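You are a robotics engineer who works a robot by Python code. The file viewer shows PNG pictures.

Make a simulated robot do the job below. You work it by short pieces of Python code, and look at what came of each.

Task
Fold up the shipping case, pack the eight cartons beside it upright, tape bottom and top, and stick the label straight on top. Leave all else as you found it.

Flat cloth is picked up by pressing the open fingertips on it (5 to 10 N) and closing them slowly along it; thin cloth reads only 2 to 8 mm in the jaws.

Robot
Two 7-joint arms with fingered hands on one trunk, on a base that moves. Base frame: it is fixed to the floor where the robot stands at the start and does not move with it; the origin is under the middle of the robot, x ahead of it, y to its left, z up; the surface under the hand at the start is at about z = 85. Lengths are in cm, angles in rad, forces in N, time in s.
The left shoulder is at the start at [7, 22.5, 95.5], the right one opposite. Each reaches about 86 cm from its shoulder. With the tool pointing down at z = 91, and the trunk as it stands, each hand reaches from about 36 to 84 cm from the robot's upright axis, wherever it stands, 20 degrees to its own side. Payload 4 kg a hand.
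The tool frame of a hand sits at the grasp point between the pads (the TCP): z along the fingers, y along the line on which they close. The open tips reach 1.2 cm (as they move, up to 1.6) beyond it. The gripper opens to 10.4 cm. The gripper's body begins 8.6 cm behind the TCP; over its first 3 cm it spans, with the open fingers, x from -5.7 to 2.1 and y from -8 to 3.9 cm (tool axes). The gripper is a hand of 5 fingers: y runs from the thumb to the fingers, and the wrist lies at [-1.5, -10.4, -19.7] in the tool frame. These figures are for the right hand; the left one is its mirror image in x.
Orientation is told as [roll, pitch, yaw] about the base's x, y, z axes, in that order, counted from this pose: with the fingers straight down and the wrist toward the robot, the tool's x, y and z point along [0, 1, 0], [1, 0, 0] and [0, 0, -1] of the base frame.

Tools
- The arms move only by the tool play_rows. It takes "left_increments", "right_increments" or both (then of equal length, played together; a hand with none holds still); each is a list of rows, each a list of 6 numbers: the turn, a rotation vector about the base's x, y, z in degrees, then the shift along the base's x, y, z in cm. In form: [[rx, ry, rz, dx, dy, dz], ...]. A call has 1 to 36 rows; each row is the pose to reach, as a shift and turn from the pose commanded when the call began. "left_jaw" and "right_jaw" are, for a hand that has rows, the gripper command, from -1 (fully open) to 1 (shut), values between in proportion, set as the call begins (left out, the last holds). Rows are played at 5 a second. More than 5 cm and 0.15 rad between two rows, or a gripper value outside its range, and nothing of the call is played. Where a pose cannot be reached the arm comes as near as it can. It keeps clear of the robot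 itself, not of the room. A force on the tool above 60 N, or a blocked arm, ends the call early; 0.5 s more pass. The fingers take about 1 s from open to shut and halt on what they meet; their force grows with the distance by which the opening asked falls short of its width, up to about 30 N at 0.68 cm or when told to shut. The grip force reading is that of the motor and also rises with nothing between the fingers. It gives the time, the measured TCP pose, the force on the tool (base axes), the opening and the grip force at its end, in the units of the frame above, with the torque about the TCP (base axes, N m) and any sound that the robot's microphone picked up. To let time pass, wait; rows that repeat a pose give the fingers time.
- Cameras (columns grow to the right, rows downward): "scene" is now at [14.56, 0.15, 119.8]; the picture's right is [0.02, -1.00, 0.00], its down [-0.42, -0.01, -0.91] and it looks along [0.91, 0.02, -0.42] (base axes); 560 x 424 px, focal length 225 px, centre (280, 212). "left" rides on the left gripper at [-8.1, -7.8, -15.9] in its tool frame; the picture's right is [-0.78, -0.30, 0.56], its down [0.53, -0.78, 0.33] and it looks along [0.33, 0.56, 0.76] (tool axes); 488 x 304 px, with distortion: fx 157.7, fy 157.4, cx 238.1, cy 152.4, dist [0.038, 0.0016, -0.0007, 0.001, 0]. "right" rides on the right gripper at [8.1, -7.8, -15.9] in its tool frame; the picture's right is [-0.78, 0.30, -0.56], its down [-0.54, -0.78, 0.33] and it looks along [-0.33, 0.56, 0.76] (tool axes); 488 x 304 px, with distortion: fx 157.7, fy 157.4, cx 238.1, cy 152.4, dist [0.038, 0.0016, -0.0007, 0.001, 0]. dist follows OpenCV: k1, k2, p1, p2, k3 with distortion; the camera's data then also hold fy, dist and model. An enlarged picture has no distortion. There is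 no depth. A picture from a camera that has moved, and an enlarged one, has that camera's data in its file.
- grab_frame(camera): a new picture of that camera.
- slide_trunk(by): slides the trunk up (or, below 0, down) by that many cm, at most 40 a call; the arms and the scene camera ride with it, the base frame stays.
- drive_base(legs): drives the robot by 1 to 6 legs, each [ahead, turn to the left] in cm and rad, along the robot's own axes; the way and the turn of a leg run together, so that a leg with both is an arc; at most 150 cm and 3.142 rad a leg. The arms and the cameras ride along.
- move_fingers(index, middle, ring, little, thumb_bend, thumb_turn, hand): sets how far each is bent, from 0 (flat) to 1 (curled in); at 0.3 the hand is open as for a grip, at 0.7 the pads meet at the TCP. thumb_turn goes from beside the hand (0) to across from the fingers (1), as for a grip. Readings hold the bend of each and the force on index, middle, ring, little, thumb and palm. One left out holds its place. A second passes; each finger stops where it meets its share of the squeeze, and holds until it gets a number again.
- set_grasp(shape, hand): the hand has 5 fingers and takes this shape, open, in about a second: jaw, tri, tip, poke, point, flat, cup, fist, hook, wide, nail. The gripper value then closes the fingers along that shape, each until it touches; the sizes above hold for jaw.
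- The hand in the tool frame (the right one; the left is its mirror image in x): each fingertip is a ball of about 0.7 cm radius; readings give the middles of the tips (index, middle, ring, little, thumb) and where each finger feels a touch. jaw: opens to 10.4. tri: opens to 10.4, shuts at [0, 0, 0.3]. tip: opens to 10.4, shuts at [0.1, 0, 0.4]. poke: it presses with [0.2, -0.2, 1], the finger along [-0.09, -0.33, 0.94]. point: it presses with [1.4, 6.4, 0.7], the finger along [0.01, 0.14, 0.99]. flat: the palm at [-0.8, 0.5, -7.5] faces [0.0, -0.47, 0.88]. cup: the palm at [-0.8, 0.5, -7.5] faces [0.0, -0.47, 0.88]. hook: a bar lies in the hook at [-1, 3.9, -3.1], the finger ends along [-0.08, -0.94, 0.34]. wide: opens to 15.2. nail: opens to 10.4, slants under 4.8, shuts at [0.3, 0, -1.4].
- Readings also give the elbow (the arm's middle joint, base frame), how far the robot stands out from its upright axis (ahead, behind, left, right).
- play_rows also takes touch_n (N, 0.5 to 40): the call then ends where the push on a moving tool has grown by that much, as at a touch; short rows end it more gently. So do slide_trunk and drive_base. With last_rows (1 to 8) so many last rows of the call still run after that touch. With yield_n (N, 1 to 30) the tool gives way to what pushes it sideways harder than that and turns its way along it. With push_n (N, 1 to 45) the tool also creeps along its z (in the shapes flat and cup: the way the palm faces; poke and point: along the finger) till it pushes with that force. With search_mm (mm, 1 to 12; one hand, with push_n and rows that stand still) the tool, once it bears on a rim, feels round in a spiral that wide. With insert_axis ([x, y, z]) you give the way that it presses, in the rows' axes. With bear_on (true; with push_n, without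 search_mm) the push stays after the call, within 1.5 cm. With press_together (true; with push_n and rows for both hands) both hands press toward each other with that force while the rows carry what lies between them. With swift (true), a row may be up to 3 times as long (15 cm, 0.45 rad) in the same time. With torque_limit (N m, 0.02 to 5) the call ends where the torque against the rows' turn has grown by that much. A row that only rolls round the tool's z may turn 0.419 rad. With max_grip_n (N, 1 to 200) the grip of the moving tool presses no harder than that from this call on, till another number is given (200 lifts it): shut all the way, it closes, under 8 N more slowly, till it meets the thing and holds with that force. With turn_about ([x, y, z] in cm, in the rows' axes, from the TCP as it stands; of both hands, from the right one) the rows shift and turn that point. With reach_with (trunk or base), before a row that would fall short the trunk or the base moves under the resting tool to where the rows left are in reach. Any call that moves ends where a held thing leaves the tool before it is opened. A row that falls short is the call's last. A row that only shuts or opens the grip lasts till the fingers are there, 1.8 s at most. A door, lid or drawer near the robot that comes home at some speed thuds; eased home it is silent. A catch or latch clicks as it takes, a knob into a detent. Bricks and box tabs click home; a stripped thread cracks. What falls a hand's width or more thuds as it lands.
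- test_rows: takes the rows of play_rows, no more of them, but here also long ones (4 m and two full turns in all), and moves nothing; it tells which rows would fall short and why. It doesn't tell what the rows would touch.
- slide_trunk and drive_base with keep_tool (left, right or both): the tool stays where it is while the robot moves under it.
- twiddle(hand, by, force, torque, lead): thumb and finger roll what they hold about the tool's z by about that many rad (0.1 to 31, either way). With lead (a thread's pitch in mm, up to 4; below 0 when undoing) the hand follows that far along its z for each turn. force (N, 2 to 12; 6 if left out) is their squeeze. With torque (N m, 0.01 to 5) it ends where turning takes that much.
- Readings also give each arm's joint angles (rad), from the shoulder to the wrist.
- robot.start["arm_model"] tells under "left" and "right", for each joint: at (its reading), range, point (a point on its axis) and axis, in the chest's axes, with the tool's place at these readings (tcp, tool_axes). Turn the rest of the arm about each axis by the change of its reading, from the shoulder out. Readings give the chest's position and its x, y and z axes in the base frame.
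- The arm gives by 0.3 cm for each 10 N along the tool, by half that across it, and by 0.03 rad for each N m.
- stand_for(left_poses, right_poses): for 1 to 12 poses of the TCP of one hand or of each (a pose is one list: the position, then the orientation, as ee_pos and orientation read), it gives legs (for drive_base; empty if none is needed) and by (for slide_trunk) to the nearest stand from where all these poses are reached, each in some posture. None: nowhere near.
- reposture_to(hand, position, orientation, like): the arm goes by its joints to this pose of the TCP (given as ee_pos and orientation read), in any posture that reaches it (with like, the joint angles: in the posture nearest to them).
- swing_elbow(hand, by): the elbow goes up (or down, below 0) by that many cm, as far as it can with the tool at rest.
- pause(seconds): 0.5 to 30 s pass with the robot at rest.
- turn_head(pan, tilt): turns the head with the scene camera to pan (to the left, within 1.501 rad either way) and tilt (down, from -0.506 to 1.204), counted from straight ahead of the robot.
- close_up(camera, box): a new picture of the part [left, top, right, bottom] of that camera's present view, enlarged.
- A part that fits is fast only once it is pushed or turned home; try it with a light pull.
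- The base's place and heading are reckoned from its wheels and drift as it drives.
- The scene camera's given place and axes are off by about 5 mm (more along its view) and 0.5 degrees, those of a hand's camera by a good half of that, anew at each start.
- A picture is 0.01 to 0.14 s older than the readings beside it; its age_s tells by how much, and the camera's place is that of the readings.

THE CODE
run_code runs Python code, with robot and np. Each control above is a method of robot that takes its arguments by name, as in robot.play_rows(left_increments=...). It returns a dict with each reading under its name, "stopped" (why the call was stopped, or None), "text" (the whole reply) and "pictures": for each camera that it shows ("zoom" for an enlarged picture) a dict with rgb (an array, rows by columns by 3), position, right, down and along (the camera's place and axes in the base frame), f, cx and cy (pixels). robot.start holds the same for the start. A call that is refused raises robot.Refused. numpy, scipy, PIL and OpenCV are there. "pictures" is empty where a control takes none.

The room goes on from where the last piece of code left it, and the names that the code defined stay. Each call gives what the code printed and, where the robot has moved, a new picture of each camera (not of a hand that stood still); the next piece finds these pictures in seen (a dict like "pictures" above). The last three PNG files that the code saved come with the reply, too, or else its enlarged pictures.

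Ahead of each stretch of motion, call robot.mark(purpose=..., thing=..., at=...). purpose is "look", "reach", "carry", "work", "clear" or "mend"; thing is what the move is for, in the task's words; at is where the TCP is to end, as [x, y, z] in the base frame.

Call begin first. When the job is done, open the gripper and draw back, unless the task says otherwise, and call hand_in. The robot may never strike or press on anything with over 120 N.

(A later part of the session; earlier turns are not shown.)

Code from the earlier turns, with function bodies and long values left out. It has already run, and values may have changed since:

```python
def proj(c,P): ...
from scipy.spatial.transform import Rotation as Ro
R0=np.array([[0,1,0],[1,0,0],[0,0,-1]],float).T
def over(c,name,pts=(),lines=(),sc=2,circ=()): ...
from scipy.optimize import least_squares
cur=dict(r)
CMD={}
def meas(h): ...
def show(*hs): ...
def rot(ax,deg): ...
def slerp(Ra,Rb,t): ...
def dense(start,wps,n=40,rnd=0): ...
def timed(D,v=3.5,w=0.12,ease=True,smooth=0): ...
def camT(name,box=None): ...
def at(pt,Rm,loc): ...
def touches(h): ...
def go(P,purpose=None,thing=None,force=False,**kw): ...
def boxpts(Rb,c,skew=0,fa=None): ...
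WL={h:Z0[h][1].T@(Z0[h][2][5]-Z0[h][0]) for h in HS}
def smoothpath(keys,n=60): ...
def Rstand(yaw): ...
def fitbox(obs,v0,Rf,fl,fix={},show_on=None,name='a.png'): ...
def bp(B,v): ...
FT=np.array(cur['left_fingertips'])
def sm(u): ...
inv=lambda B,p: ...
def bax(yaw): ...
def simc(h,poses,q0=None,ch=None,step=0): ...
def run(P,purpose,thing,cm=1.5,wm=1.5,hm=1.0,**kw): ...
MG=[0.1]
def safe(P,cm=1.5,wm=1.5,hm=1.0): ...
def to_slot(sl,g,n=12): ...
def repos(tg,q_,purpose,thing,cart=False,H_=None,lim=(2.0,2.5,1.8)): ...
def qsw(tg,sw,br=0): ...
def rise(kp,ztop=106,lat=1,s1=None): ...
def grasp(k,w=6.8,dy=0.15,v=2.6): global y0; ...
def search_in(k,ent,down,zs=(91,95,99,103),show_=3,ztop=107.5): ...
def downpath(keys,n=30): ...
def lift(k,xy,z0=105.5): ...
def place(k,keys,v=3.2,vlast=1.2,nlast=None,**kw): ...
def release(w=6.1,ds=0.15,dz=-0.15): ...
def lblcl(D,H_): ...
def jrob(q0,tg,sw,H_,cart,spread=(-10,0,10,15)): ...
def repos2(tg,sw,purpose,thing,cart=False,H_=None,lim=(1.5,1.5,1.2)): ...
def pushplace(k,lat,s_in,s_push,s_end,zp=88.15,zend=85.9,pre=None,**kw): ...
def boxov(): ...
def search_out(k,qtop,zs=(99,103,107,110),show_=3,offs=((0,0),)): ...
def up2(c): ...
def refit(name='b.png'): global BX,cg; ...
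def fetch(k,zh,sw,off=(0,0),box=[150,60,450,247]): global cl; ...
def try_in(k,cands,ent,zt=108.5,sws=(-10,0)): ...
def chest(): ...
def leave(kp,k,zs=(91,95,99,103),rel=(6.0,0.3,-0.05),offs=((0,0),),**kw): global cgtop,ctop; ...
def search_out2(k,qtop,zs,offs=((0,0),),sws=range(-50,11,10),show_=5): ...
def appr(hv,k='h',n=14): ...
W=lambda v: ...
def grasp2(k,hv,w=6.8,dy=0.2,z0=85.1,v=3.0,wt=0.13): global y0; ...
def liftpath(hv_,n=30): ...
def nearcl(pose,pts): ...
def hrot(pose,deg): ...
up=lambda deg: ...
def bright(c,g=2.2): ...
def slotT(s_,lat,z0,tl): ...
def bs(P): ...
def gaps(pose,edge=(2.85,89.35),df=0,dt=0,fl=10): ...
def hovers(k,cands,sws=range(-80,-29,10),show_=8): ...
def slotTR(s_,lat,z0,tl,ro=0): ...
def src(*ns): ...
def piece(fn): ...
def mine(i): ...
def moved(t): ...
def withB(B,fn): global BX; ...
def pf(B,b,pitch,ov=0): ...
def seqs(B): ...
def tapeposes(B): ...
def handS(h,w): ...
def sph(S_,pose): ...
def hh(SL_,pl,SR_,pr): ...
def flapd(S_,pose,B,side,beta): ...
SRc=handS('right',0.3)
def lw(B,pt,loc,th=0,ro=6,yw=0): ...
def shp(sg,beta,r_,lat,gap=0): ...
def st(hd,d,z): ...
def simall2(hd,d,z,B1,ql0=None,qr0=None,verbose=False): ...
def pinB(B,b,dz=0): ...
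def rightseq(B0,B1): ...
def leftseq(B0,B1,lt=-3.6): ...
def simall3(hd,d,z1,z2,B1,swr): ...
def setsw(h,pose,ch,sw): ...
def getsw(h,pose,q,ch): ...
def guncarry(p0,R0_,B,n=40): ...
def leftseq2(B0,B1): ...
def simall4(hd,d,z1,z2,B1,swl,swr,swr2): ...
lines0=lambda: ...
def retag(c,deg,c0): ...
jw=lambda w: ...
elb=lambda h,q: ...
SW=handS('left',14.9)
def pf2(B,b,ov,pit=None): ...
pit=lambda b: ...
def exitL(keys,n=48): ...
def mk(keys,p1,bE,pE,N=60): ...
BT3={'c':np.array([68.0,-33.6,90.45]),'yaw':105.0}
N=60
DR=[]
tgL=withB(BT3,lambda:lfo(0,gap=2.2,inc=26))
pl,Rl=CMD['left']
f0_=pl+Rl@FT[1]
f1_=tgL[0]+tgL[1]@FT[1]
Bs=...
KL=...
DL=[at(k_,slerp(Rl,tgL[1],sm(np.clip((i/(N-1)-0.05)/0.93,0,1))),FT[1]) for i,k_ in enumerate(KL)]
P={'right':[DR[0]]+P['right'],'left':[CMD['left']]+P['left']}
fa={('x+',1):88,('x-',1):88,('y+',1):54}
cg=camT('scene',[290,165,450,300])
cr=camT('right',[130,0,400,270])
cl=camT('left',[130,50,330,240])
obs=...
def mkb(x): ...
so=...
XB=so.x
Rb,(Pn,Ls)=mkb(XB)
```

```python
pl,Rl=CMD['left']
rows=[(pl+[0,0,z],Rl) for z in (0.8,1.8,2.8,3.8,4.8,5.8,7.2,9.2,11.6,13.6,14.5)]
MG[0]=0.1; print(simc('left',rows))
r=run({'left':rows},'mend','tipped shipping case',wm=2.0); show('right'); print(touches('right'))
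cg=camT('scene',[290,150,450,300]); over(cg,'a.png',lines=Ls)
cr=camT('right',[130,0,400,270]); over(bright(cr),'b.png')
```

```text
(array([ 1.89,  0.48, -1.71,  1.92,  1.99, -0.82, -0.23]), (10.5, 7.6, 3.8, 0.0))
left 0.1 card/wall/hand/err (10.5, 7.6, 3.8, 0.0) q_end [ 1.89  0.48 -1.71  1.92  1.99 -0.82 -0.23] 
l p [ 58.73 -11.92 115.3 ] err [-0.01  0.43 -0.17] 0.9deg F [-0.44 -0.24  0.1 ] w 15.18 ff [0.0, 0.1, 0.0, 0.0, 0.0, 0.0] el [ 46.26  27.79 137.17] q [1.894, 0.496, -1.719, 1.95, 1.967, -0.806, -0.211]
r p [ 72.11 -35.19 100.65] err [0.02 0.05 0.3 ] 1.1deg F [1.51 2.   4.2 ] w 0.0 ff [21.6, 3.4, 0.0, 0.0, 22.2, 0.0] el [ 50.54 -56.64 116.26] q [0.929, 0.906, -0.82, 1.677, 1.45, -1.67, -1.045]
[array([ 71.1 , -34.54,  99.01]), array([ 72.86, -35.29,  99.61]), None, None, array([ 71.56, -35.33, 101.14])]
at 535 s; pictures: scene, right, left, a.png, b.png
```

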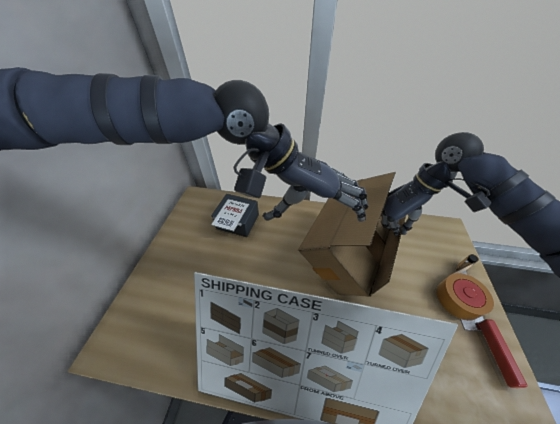

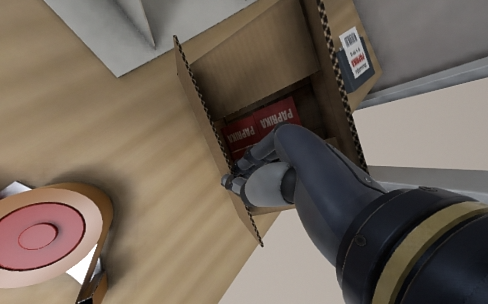

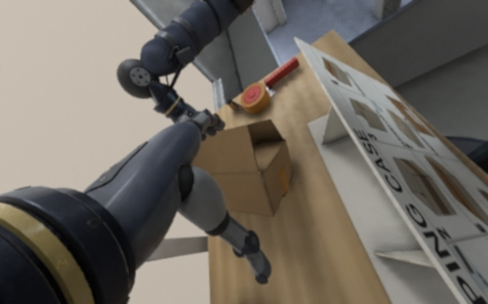

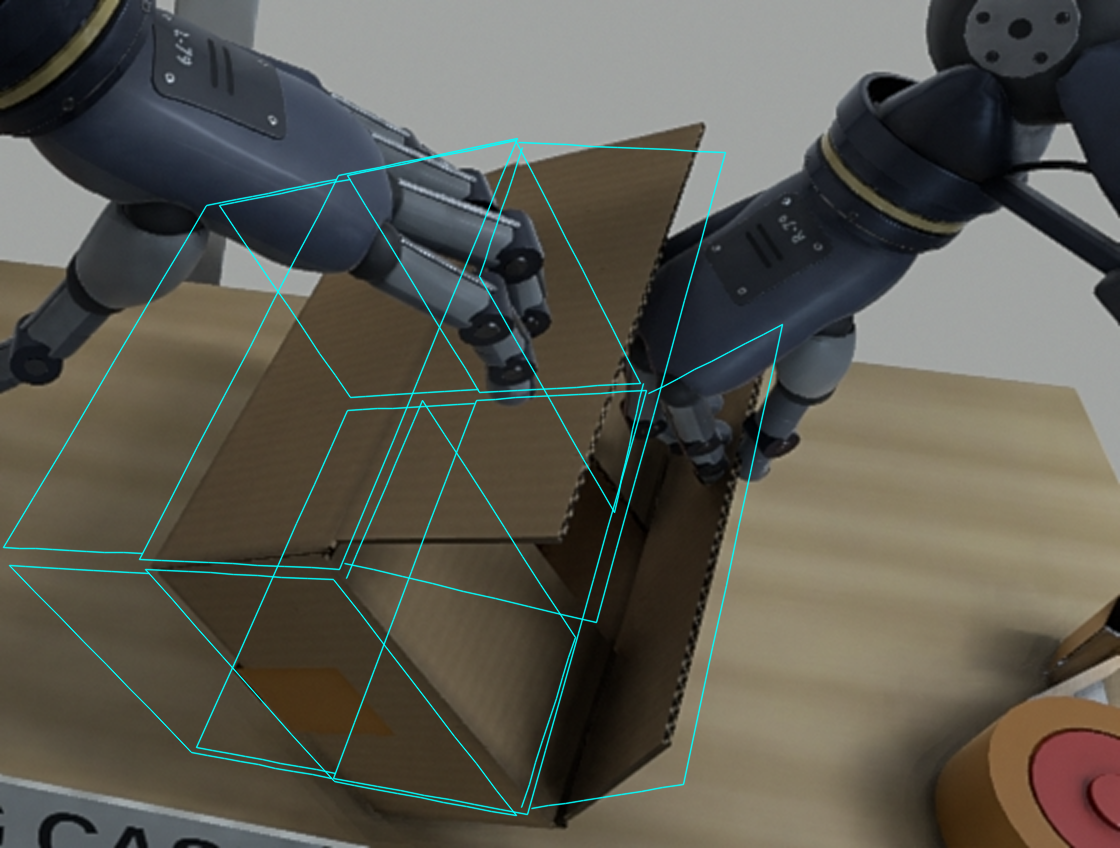

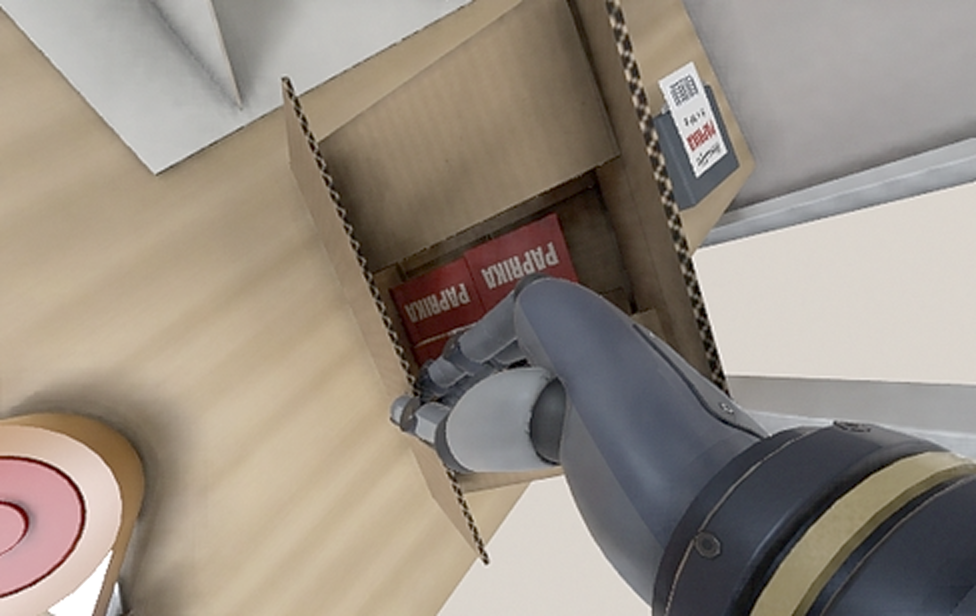

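```python
cl=camT('left',[130,50,330,240])
obs=[(('y-',1,-1,'t'),cg,703,124),(('y-',1,1,'t'),cg,563,537),(('y-',1,1,'w'),cg,333,551),(('y-',-1,1,'w'),cg,146,567),(('y+',1,1,'w'),cg,563,826),(('y+',1,1,'t'),cg,670,744),(('y+',-1,1,'w'),cg,371,806),
 (('y+',1,1,'t'),cr,282,78),(('y+',1,-1,'t'),cr,484,563),(('y+',1,1,'w'),cr,290,163)]
so=least_squares(lambda x:np.concatenate([proj(c,mkb(x)[1][0][k_])-[u/2,w/2] for k_,c,u,w in obs]+[[x[8]+1.5]]),XB)
XB=so.x; print(XB,np.abs(so.fun).max()); Rb,(Pn,Ls)=mkb(XB)
for k_ in (('y+',-1,1,'w'),('y+',-1,-1,'w'),('y+',1,1,'w'),('y+',1,-1,'w'),('y-',1,1,'t'),('y-',1,-1,'t'),('y+',1,1,'t'),('y+',1,-1,'t')): print(k_,Pn[k_])
over(cl,'c.png',lines=Ls); over(cg,'a.png',lines=Ls)
pm,Rmm=meas('right'); pp=pm+Rmm@[0,0,0.35]; print('pinch in box (s,lat,z)',(Rb.T@(pp-XB[:3]))*[1,1,1], np.array(cur['right_fingertips']))
print('hand yaw',np.degrees(np.arctan2(*(Rmm[:2,1][::-1]))))
```

```text
[ 71.55 -23.36  95.44  71.22  47.03   0.87   3.85  39.03  -2.99] 1.4875012663274396
('y+', -1, 1, 'w') [ 58.68 -21.75  85.34]
('y+', -1, -1, 'w') [ 83.34 -30.13  84.95]
('y+', 1, 1, 'w') [ 56.37 -28.85  92.3 ]
('y+', 1, -1, 'w') [ 81.03 -37.23  91.9 ]
('y-', 1, 1, 't') [ 57.87 -23.38 111.65]
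('y-', 1, -1, 't') [ 81.96 -31.57 111.27]
('y+', 1, 1, 't') [ 56.35 -30.27 101.43]
('y+', 1, -1, 't') [ 80.45 -38.46 101.04]
pinch in box (s,lat,z) [-4.34  3.96 11.51] [[ 0.5   1.07  0.63]
 [-1.06  0.4   0.24]
 [-2.7   0.09 -0.1 ]
 [-4.14  0.08 -1.27]
 [ 0.86 -0.35  0.22]]
hand yaw 105.2194181129815
at 535 s; pictures: c.png, a.png
```

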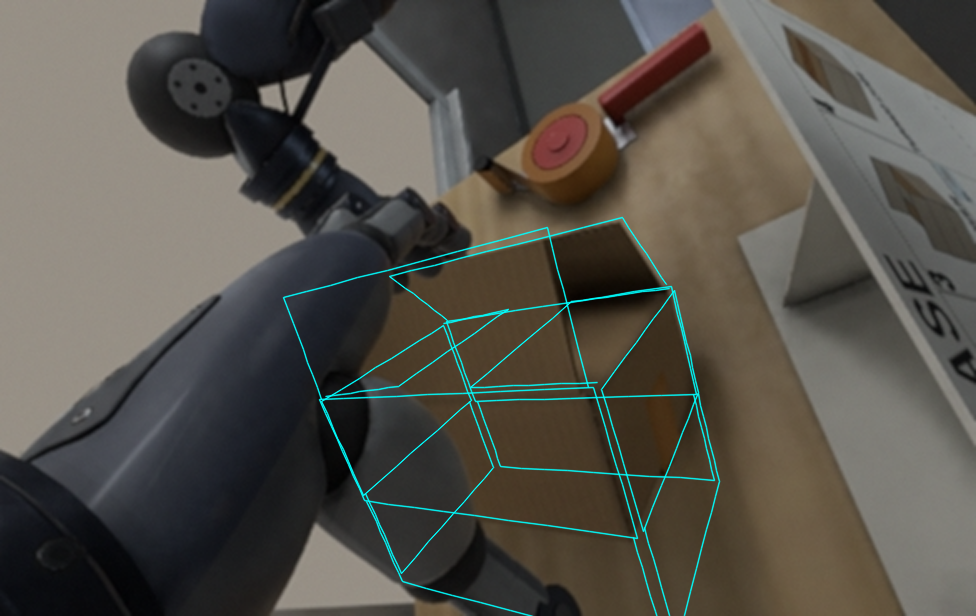

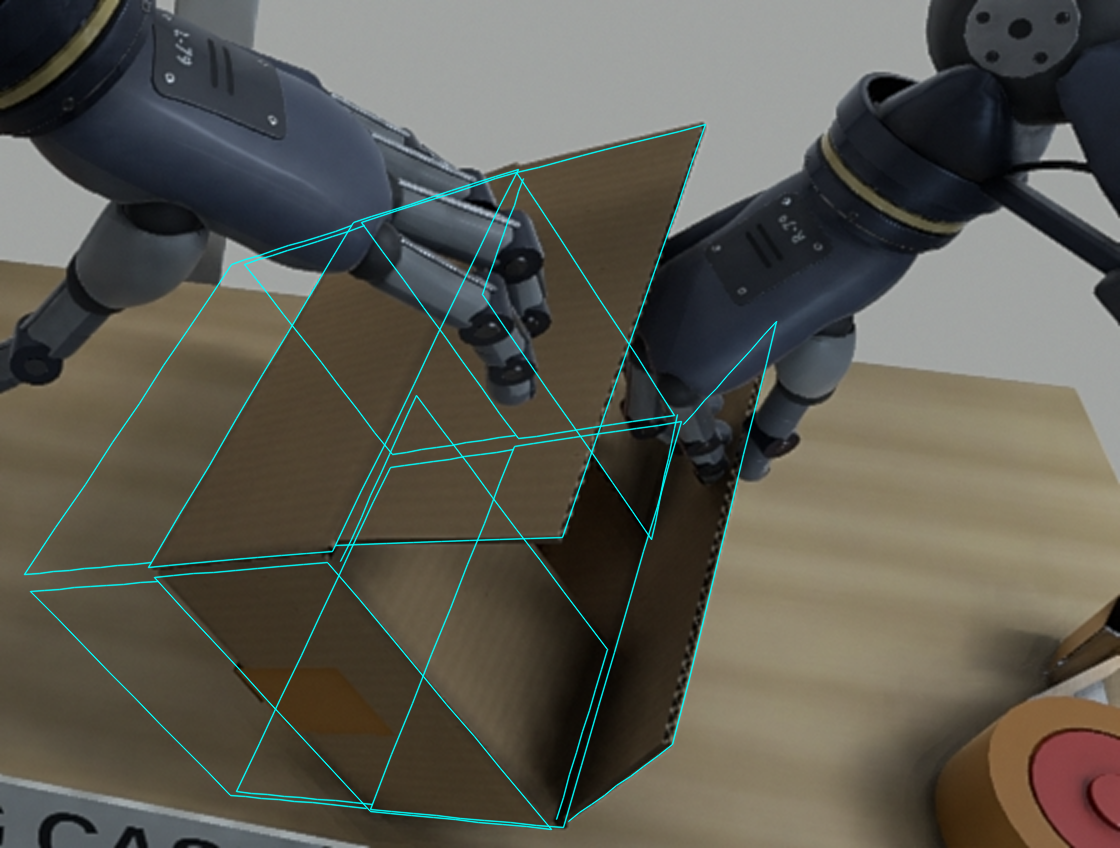

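```python
yw=XB[3]; es,el,ez=bax(yw); E0=Pn[('y+',-1,1,'w')]*0.5+Pn[('y+',-1,-1,'w')]*0.5; E0[2]=85.15
d_=pp-E0; print('pinch from edge (s,u,v)',d_@es,d_@el,d_[2])
def uv(tau,beta,r_=8.1): t,b=np.radians(tau),np.radians(beta); return np.array([10.15*np.sin(t)-0.15*np.cos(t)+r_*np.sin(t-b),10.15*np.cos(t)+0.15*np.sin(t)+r_*np.cos(t-b)])
print(uv(47,39)); off=np.array([d_@el,d_[2]])-uv(47,39)
pc,Rc_=CMD['right']; rows=[]
for tau,beta,yh,pi,ov in ((46.5,39.5,101,-20,0.3),(45,40,95,-17,0.35),(43,41,88,-14,0.35),(40,42,82,-11.5,0.35),(36.5,43,77,-10.5,0.35),(32.5,44,74,-11,0.35),(28,45,72.5,-12,0.35),(23.5,46,72,-13.5,0.35),(19,47,72,-15,0.35),(14.5,48,72,-17,0.35),(10.5,49,72,-19,0.35),(7,50,72,-20.5,0.35),(4,51,72,-22,0.3),(1.8,52,72,-23,0.3),(0,53,72,-24,0.25),(-1,54,72,-25,0.2)):
    q_=uv(tau,beta)+off; pt=E0+(d_@es)*es+q_[0]*el+[0,0,q_[1]-ov]
    rows.append(at(pt,rot('z',yh)@rot('y',-pi)@R0,[0,0,0.35]))
print(np.round(rows[0][0]-pc,2),np.degrees(Ro.from_matrix(rows[0][1]@Rc_.T).magnitude()).round(1),rows[-1][0],min(hh(SW,meas('left'),SRc,x) for x in rows))
r=run({'right':rows},'mend','tipped shipping case',wm=2.0); print(touches('right'))
BX={'c':E0-9.33*el+[0,0,5.3],'yaw':yw,'skew':-1.7}; fa={('x+',1):88,('x-',1):88,('y+',1):54,('y-',1):4}
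cg=camT('scene',[260,150,420,300]); over(cg,'a.png',lines=boxpts(Rstand(BX['yaw']),BX['c'],BX['skew'],fa)[1])
cr=camT('right'); over(bright(cr),'b.png')
```

```text
pinch from edge (s,u,v) -4.097415944780738 8.500046898041097 15.173195015344845
[ 8.45 15.05]
[0.1  0.24 0.08] 4.9 [ 77.16 -20.58 100.18] 1.3
right 0.1 card/wall/hand/err (4.4, 11.4, 17.1, 0.0) q_end [ 1.1   0.49 -0.97  1.4   1.17 -1.63 -0.36] 
r p [ 77.   -20.98 100.67] err [-0.16 -0.4   0.49] 1.1deg F [-2.39 -3.79  8.5 ] w 0.0 ff [17.4, 4.8, 6.2, 0.0, 39.8, 0.0] el [ 58.01 -44.19 115.59] q [1.11, 0.487, -0.96, 1.386, 1.169, -1.663, -0.37]
[array([ 76.42, -20.09, 101.  ]), array([ 77.93, -21.23, 100.54]), array([ 79.56, -21.72, 100.7 ]), None, array([ 75.96, -21.12, 100.43])]
at 539 s; pictures: scene, right, a.png, b.png
```

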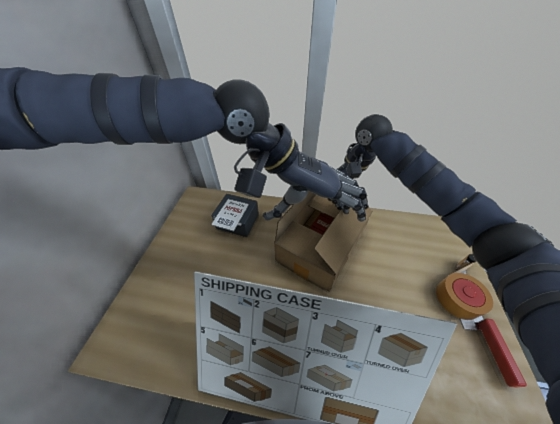

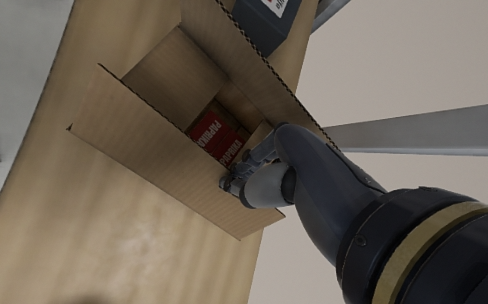

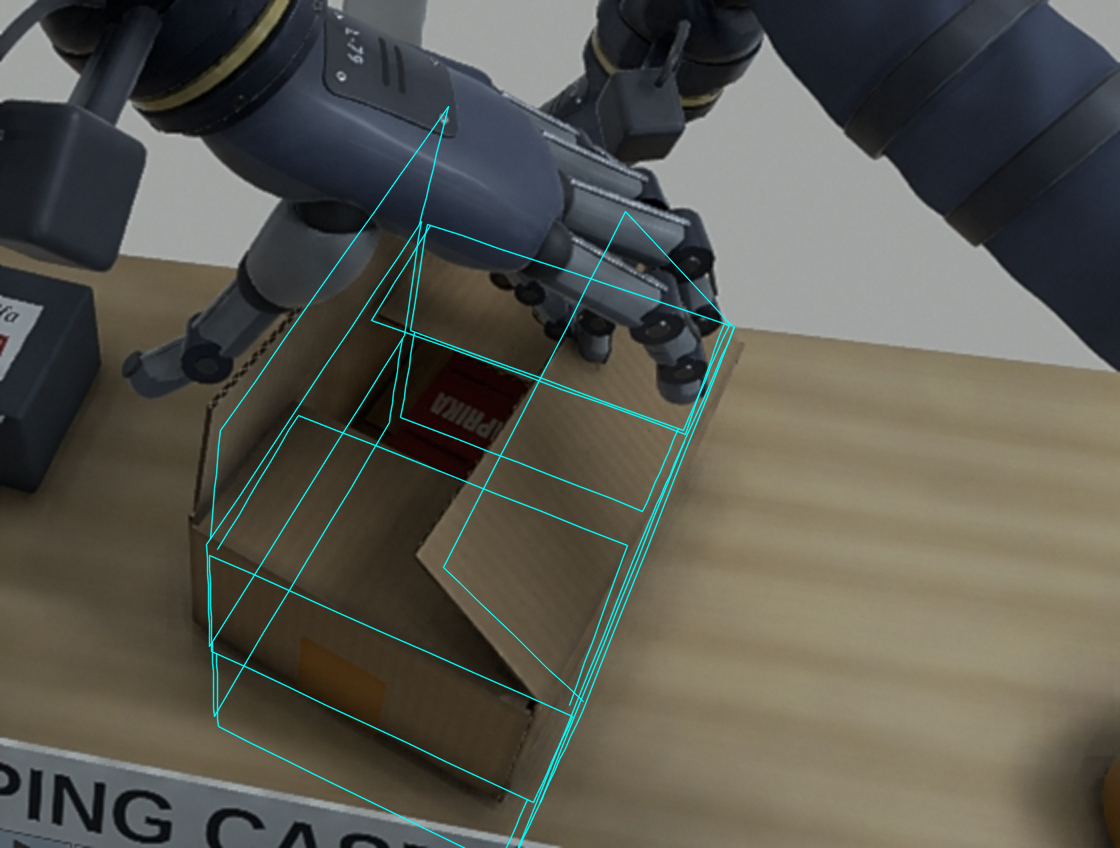

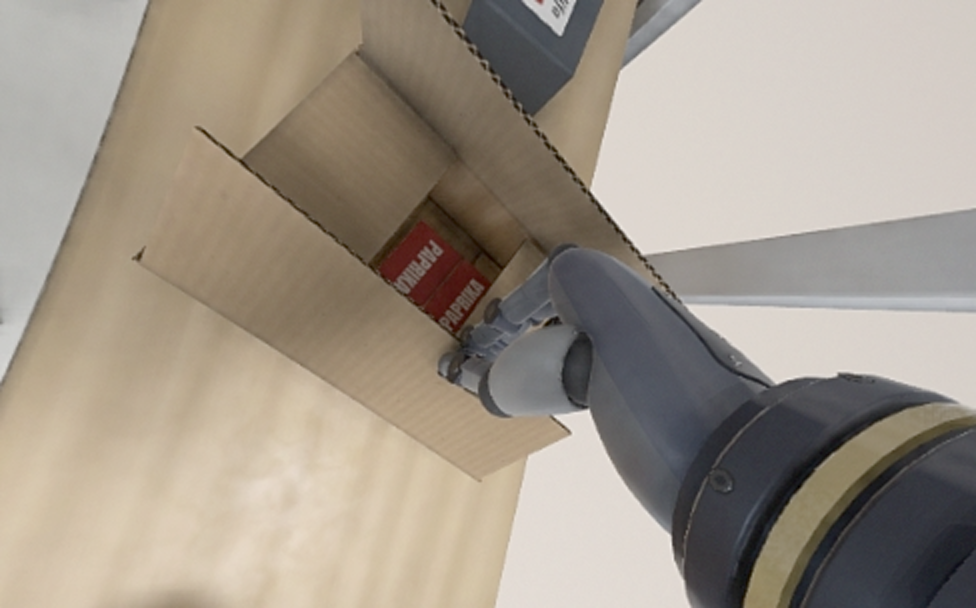

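```python
cl=camT('left')
obs=[(('y-',1,1,'t'),cg,208,408),(('y-',1,1,'w'),cg,190,520),(('y-',-1,1,'w'),cg,195,620),(('y+',1,1,'t'),cg,416,553),(('y+',1,1,'w'),cg,533,706),(('y+',-1,1,'w'),cg,499,802),(('y+',1,-1,'w'),cg,744,342),
 (('y+',1,1,'t'),cr,197,128),(('y+',1,1,'w'),cr,134,259),(('y+',1,-1,'w'),cr,481,480),(('y+',1,-1,'t'),cr,571,433)]
v,Pn=fitbox(obs,[*BX['c'],66,-1.73,0,0,4,54],Rstand,[('y-',1),('y+',1)],fix={2:90.45,5:0,6:0},show_on=cg,name='a.png')
BX={'c':v[:3].copy(),'yaw':v[3],'skew':v[4]}; B=BX; bl,br=v[7],v[8]
over(cl,'c.png',lines=boxpts(Rstand(BX['yaw']),BX['c'],BX['skew'],{('y-',1):bl,('y+',1):br,('x+',1):88,('x-',1):88})[1])
print(inv(B,meas('right')[0]),[None if t is None else inv(B,t).round(1) for t in touches('right')])
ci=bright(camT('right',[175,85,265,175])); over(ci,'b.png')
```

```text
fit [ 74.12 -16.78  90.45  65.61  -1.76   0.     0.     7.26  50.99] res 3.5
[-4.36  2.63 10.22] [array([-3.5,  2.1, 10.5]), array([-5.3,  2.5, 10.1]), array([-7. ,  2.3, 10.3]), None, array([-3.5,  3.2, 10. ])]
at 539 s; pictures: a.png, c.png, b.png
```

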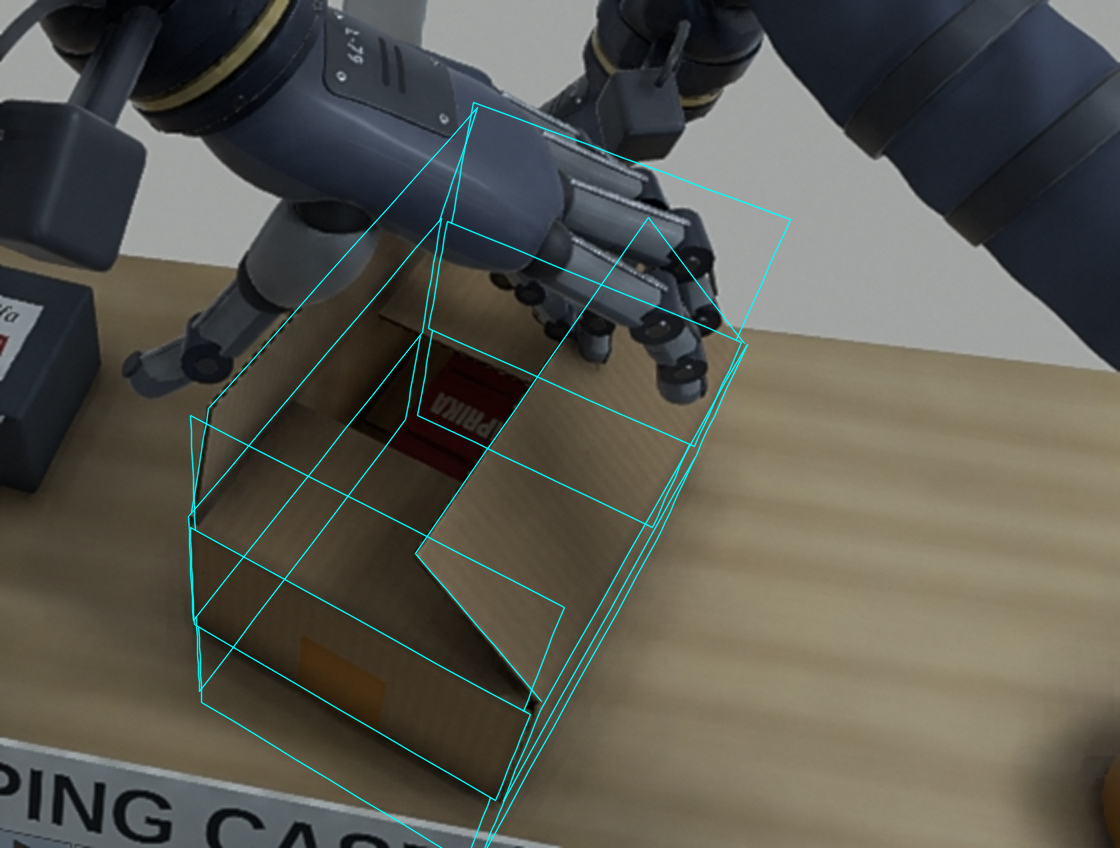

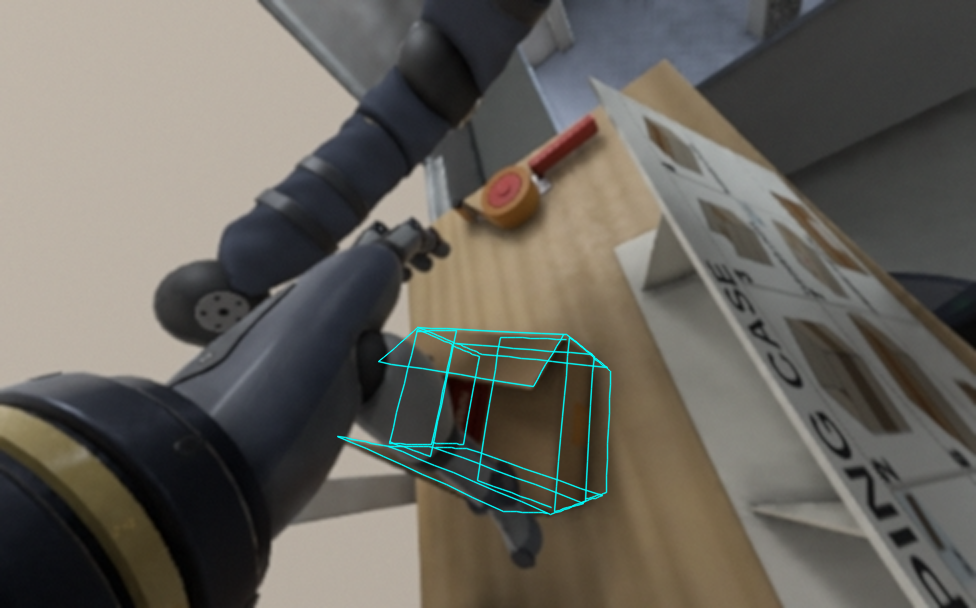

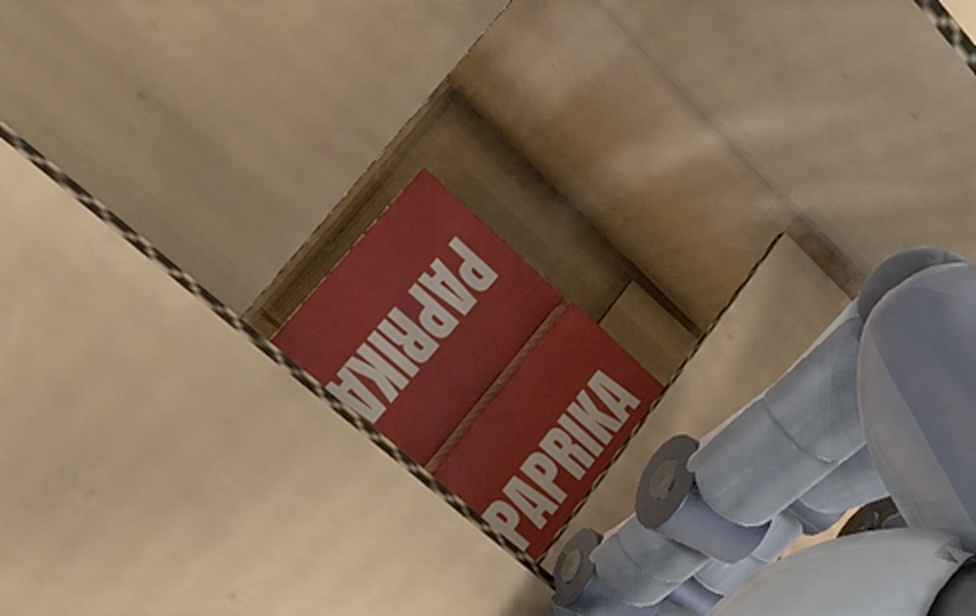

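```python
SLc=handS('left',0.0); SRc=handS('right',0.0)
def Rwall(head,pitch): return rot('z',head)@rot('y',-pitch*-1)@R0
def wallpose(h,B,s_,head,z,gap,pitch=5):
    Rm=rot('z',head)@rot('y',-pitch)@R0; S_=SLc if h=='left' else SRc; sg=-1 if h=='left' else 1
    p=bp(B,[s_,sg*14,z]); a,ra=sph(S_[:28],(p,Rm)); el=bax(B['yaw'])[1]
    d=sg*((a-B['c'])@el)-ra-9.33; i=int(d.argmin())
    return (p-sg*el*(d[i]-gap),Rm),i
x_,i=wallpose('right',B,5,B['yaw'],0.6,0); print(inv(B,x_[0]),i,inv(B,x_[0]+x_[1]@WL['right']),inv(B,x_[0]+x_[1]@SRc[i,:3]))
BT3={'c':np.array([67.5,-33.8,90.45]),'yaw':104.0}
def slidepath(B0,B1,p0s,heads1,N=30,pitch=5):
    Bs=[{'c':B0['c']+(B1['c']-B0['c'])*u,'yaw':B0['yaw']+(B1['yaw']-B0['yaw'])*u} for u in np.linspace(0,1,N)]; D={}
    for h in ('left','right'):
        S_=SLc if h=='left' else SRc; sg=-1 if h=='left' else 1; p,Rm=p0s[h]; L_=[(p,Rm)]; R00=Rm; h0=np.degrees(np.arctan2(Rm[1,1],Rm[0,1]))
        for j in range(1,N):
            Bp,Bn=Bs[j-1],Bs[j]; a,ra=sph(S_[:28],L_[-1]); i=int((sg*((a-Bp['c'])@bax(Bp['yaw'])[1])-ra).argmin())
            Rn=rot('z',(heads1[h]-h0)*j/(N-1))@R00; L_.append(at(bp(Bn,inv(Bp,a[i])),Rn,S_[i,:3]))
        D[h]=L_
    return D,Bs
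MG[0]=0.1
for sl,h0,h1 in ((5,-100,-95),(4,-100,-88),(3,-97,-85),(2,-95,-82)):
    pL=wallpose('left',B,sl,h0,0.6,0)[0]; pR=wallpose('right',B,sl,B['yaw']+2,0.6,0)[0]
    D,Bs=slidepath(B,BT3,{'left':pL,'right':pR},{'left':h1,'right':104})
    g=wallpose('left',B,sl,h0,0.6,1.2)[0]
    A_=dense(CMD['left'],[(0.5*(CMD['left'][0]+g[0])*[1,1,0]+[0,1,113],slerp(CMD['left'][1],g[1],0.5)),(g[0]+[0,0,15.5],g[1]),g],n=6)
    q1,o1=simc('left',A_); q2,o2=simc('left',D['left'],q1)
    q3,o3=simc('right',dense(CMD['right'],[(pR[0]+[0,0,14],pR[1]),pR],n=6)); q4,o4=simc('right',D['right'],q3)
    print(sl,h0,h1,'L',o1,o2,getsw('left',D['left'][-1],q2,chest()),'R',o3,o4,pL[0])
```

```text
[ 5.   13.72  0.6 ] 2 [ 3.51 25.85 19.34] [ 5.9  10.23  3.11]
5 -100 -95 L (6.5, 6.5, 12.0, 0.0) (5.5, 13.6, 6.9, 0.0) 5 R (4.3, 6.1, 4.5, 0.0) (9.3, 4.4, 6.4, 0.0) [75.27 -2.11 91.05]
4 -100 -88 L (5.2, 6.8, 12.0, 0.0) (5.4, 13.7, 6.5, 0.0) 10 R (4.3, 6.3, 5.4, 0.0) (10.1, 5.0, 7.1, 0.0) [76.19 -2.52 91.05]
3 -97 -85 L (4.7, 6.9, 12.0, 0.0) (5.0, 13.9, 6.9, 0.0) 15 R (4.3, 6.5, 6.3, 0.0) (10.8, 5.5, 7.9, 0.0) [77.09 -2.94 91.05]
2 -95 -82 L (3.9, 7.0, 12.0, 0.0) (4.2, 14.3, 7.3, 0.0) 15 R (4.3, 6.7, 7.2, 0.0) (11.3, 6.0, 8.7, 0.0) [78.   -3.36 91.05]
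at 539 s; pictures: none, as the robot has not moved
```

```python
es,el,ez=bax(B['yaw']); pc,Rc_=CMD['right']; pt0=pc+Rc_@[0,0,0.35]
gL=wallpose('left',B,3,-97,0.6,0.9)[0]; gR=wallpose('right',B,3,B['yaw']+2,0.6,0.9)[0]
def rp(s_,lat,z,pi,dy=3): return at(bp(B,[s_,lat,z]),rot('z',B['yaw']+dy)@rot('y',-pi)@R0,[0,0,0.35])
q0_=inv(B,pt0); print(q0_)
F1=[rp(q0_[0],q0_[1]-8.2*(np.sin(np.radians(b))-np.sin(np.radians(51))),q0_[2]-8.2*(np.cos(np.radians(51))-np.cos(np.radians(b))),pi,dy) for b,pi,dy in ((51,-25,6),(53,-26,5),(58,-28,4),(62,-29.5,3),(64,-30,3))]
qe=inv(B,F1[-1][0]+F1[-1][1]@[0,0,0.35])
F2=[F1[-1]]+timed({'right':[rp(*k_) for k_ in smoothpath([(qe[0],qe[1],qe[2]+0.3,-30),(qe[0],qe[1]-0.2,11.5,-23),(-4,2.6,15.3,-12),(-2,7,16.8,-2),(0.5,12.5,15.5,3)],40)]},v=2.6,w=0.12)['right']
pl,Rl=CMD['left']; LP=smoothpath([pl,pl+[3,4.5,0.8],(69.5,-2.0,114.5),gL[0]+[-2,0.8,18.5],gL[0]+[0,0.6,15]],60)
DL=[(p,slerp(Rl,gL[1],sm(i/59))) for i,p in enumerate(LP)]; n=len(F1)+len(F2); idx=[int(round(59*(0.35*u+0.65*sm(u)))) for u in np.arange(1,n+1)/n]; PLl=[DL[i] for i in idx]
SR5=handS('right',5)
print([hh(SW,a,SR5,b) for a,b in zip(PLl,F1+F2)]); print([flapd(SW,a,B,'L',7) for a in PLl]); print([(flapd(SR5,b,B,'L',7),flapd(SR5,b,B,'R',32)) for b in F2])
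P1={'right':F1,'left':PLl[:len(F1)]}; P2={'right':F2,'left':PLl[len(F1):]}
ok=safe({'left':PLl,'right':F1+F2},1.5,2.5) and min(hh(SW,a,SR5,b) for a,b in zip(PLl,F1+F2))>1.2
if ok:
    r=go(P1,'work','long top flap of the case')
    if r is not None and not r['stopped']:
        r=go(P2,'clear','long top flap of the case',jr=jw(5))
    fa={('x+',1):88,('x-',1):88,('y+',1):32,('y-',1):7}
    cg=camT('scene',[260,150,420,300]); over(cg,'a.png',lines=boxpts(Rstand(BX['yaw']),BX['c'],BX['skew'],fa)[1])
```

```text
[-4.35  2.35  9.41]
[1.7, 1.6, 1.7, 1.3, 0.5, 0.7, 3.1, 6.4, 5.1, 5.4, 6.6, 8.4, 10.6, 12.7, 13.6]
[13.8, 13.8, 13.7, 13.5, 13.4, 13.5, 11.9, 10.6, 8.7, 6.7, 5.3, 4.3, 3.6, 2.9, 2.6]
[(1.9, -0.0), (1.9, -0.6), (1.9, -0.5), (3.4, 1.4), (5.7, 3.1), (8.1, 3.3), (10.4, 3.0), (12.5, 3.3), (14.4, 4.0), (15.2, 4.3)]
left 0.1 card/wall/hand/err (12.7, 4.8, 12.3, 0.0) q_end [ 1.52  0.27 -1.57  0.87  2.26 -1.33 -1.37] 
right 0.1 card/wall/hand/err (3.5, 8.9, 13.0, 0.0) q_end [ 0.66  1.01 -0.51  2.01  1.48 -1.28 -0.32]
at 539 s; pictures: none, as the robot has not moved
```

```python
LP=smoothpath([pl,pl+[0.8,4.8,0.2],(66.5,-2.6,114),gL[0]+[-2.5,0.8,18.5],gL[0]+[0,0.6,15.3]],60)
DL=[(p,slerp(Rl,gL[1],sm(i/59))) for i,p in enumerate(LP)]; idx=[int(round(59*(0.75*u+0.25*sm(u)))) for u in np.arange(1,n+1)/n]; PLl=[DL[i] for i in idx]
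print([hh(SW,a,SR5,b) for a,b in zip(PLl,F1+F2)]); print([flapd(SW,a,B,'L',7) for a in PLl])
P1={'right':F1,'left':PLl[:len(F1)]}; P2={'right':F2,'left':PLl[len(F1):]}
ok=safe({'left':PLl,'right':F1+F2},1.5,2.5) and min(hh(SW,a,SR5,b) for a,b in zip(PLl,F1+F2))>1.2
if ok:
    r=go(P1,'work','long top flap of the case')
    if r is not None and not r['stopped']:
        r=go(P2,'clear','long top flap of the case',jr=jw(5))
    fa={('x+',1):88,('x-',1):88,('y+',1):32,('y-',1):7}
    cg=camT('scene',[260,150,420,300]); over(cg,'a.png',lines=boxpts(Rstand(BX['yaw']),BX['c'],BX['skew'],fa)[1])
```

```text
[1.8, 2.0, 2.3, 2.6, 2.2, 1.6, 2.5, 6.1, 5.7, 5.6, 6.7, 8.4, 10.5, 12.7, 13.6]
[13.8, 13.8, 13.8, 13.9, 13.8, 13.4, 12.2, 10.6, 9.0, 7.4, 5.8, 4.9, 4.2, 3.4, 2.9]
left 0.1 card/wall/hand/err (12.8, 3.6, 12.1, 0.0) q_end [ 1.52  0.27 -1.58  0.87  2.27 -1.33 -1.37] 
right 0.1 card/wall/hand/err (3.5, 8.9, 13.0, 0.0) q_end [ 0.66  1.01 -0.51  2.01  1.48 -1.28 -0.32] 
r p [ 77.38 -19.91  99.19] err [-0.21 -0.27  0.59] 1.3deg F [-0.32 -4.81  8.7 ] w 0.0 ff [16.7, 6.3, 10.3, 0.0, 45.4, 0.0] el [ 58.57 -41.34 115.51] q [1.134, 0.405, -1.011, 1.272, 1.119, -1.689, -0.328]
l p [ 60.81  -5.62 115.47] err [ 0.11  0.34 -0.01] 0.7deg F [-0.71 -0.7  -0.2 ] w 15.18 ff [0.0, 0.1, 0.1, 0.0, 0.1, 0.0] el [ 44.34  31.67 134.01] q [1.806, 0.646, -1.651, 1.874, 2.096, -0.955, -0.527]
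r p [ 68.47 -28.08 106.41] err [-0.02 -0.11  0.11] 0.5deg F [-0.77 -0.39  1.  ] w 4.96 ff [0.1, 0.0, 0.0, 0.0, 0.0, 0.1] el [ 45.87 -60.3  114.3 ] q [0.66, 1.012, -0.499, 2.021, 1.471, -1.299, -0.309]
l p [ 77.55  -1.16 106.25] err [ 0.09  0.36 -0.1 ] 0.6deg F [-0.24 -0.27 -0.3 ] w 15.18 ff [0.1, 0.0, 0.0, 0.1, 0.0, 0.1] el [ 51.35  21.76 126.32] q [1.527, 0.284, -1.58, 0.89, 2.258, -1.326, -1.354]
at 545 s; pictures: scene, right, left, a.png
```

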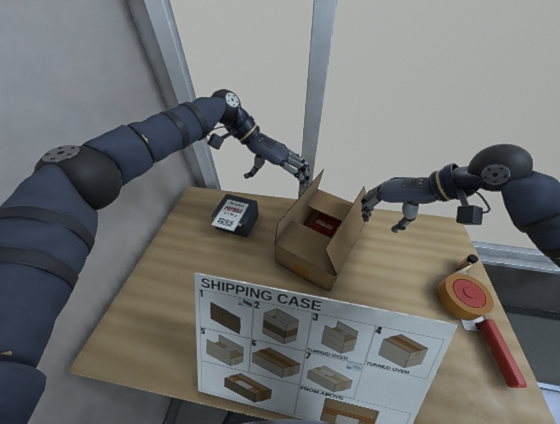

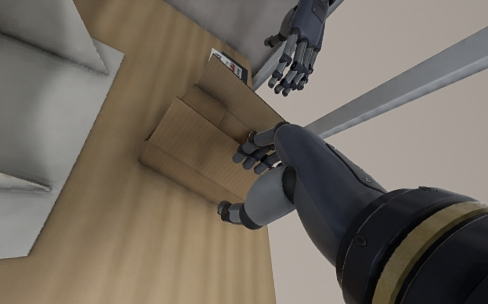

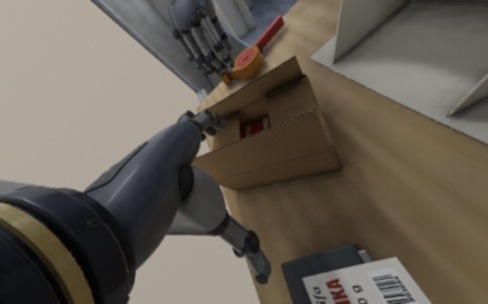

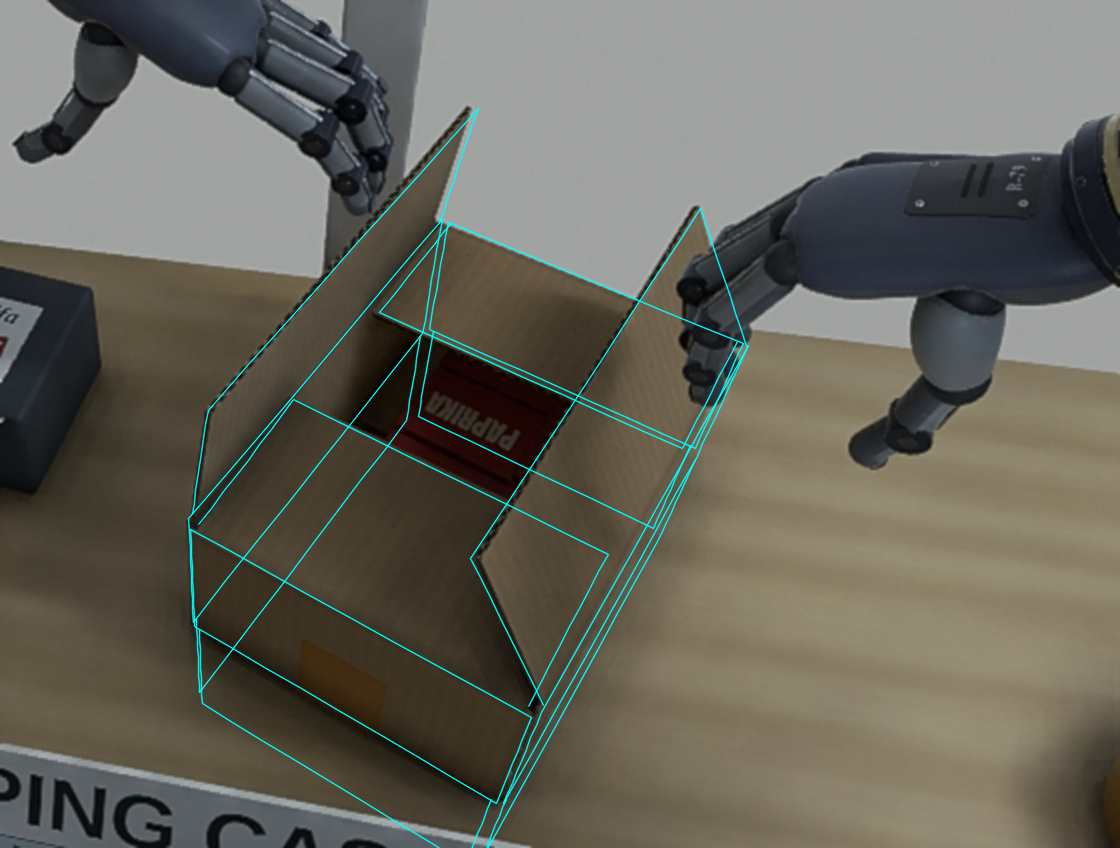

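```python
gL=wallpose('left',B,3,-97,0.6,0.45)[0]; gR=wallpose('right',B,3,B['yaw']+2,0.6,0.75)[0]
DL=dense(CMD['left'],[(gL[0]-el*1.2+[0,0,11],gL[1]),(gL[0]-el*1.0+[0,0,4.5],gL[1]),gL],n=12)
DR=dense(CMD['right'],[(gR[0]+el*1.0+[0,0,11],gR[1]),(gR[0]+el*1.0+[0,0,4.5],gR[1]),gR],n=12)
P=timed({'left':DL,'right':DR},v=2.0,smooth=0.8); P={h:[(CMD[h][0]*0.7+P[h][0][0]*0.3,CMD[h][1])]+P[h] for h in P}
def walld(S_,pose,B):
    a,ra=sph(S_,pose); q=(a-B['c'])@rot('z',B['yaw']); d=np.c_[np.abs(q[:,1])-13.33,np.abs(q[:,0])-9.33,q[:,2]-5.1]
    return round(float((np.linalg.norm(np.maximum(d,0),axis=1)+np.minimum(d.max(1),0)-ra).min()),1)
def dispd(S_,pose):
    a,ra=sph(S_,pose); d=np.c_[np.abs(a[:,0]-77.5)-8.3,np.abs(a[:,1]-13.3)-6.5,a[:,2]-92.7]
    return round(float((np.linalg.norm(np.maximum(d,0),axis=1)-ra).min()),1)
for i,(a,b) in enumerate(zip(P['left'],P['right'])):
    Sa=handS('left',max(0.5,15.2-1.9*i)); Sb=handS('right',max(0.5,5-1.9*i)); print((flapd(Sa,a,B,'L',7),walld(Sa,a,B),dispd(Sa,a),flapd(Sb,b,B,'R',32),walld(Sb,b,B)),end=' ')
r=run(P,'reach','shipping case',wm=2.5,jl=jw(0.5),jr=jw(0.5))
cg=camT('scene',[260,150,420,300]); over(cg,'a.png',lines=boxpts(Rstand(BX['yaw']),BX['c'],BX['skew'],fa)[1]); print(cur['left_touch'] if 'left_touch' in cur else None,cur.get('right_touch'))
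```

```text
(2.7, 11.9, 13.3, 4.2, 9.6) (1.5, 10.6, 12.3, 4.8, 9.1) (0.2, 8.5, 10.5, 5.6, 8.2) (0.5, 6.7, 9.1, 5.8, 7.4) (0.8, 5.1, 7.9, 5.4, 6.2) (1.0, 3.7, 6.9, 4.5, 4.8) (1.2, 2.5, 6.4, 3.5, 3.6) (1.2, 1.9, 6.0, 2.5, 2.5) (1.0, 1.1, 5.6, 1.4, 1.4) (0.9, 0.5, 5.0, 0.8, 0.8) (0.8, 0.3, 4.6, 0.9, 0.6) left 0.1 card/wall/hand/err (5.3, 13.5, 21.6, 0.0) q_end [ 1.28  0.15 -1.61  0.65  2.23 -1.22 -1.6 ] 
right 0.1 card/wall/hand/err (10.9, 5.6, 5.6, 0.0) q_end [ 0.24  1.03 -0.54  1.98  1.32 -0.9  -0.5 ] 
l p [77.45 -2.15 90.91] err [ 0.17  0.38 -0.14] 0.5deg F [-0.65  0.4  -0.1 ] w 0.95 ff [0.1, 0.1, 0.1, 0.1, 0.1, 0.1] el [ 51.41  17.53 118.2 ] q [1.272, 0.152, -1.578, 0.637, 2.196, -1.229, -1.588]
r p [ 65.42 -28.94  91.16] err [ 0.05 -0.14  0.11] 0.2deg F [ 0.24 -0.44  1.1 ] w 0.69 ff [0.0, 0.1, 0.0, 0.0, 0.0, 0.0] el [ 39.41 -61.56 110.75] q [0.25, 1.033, -0.538, 1.984, 1.323, -0.904, -0.497]
None None
at 547 s; pictures: scene, right, left, a.png
```

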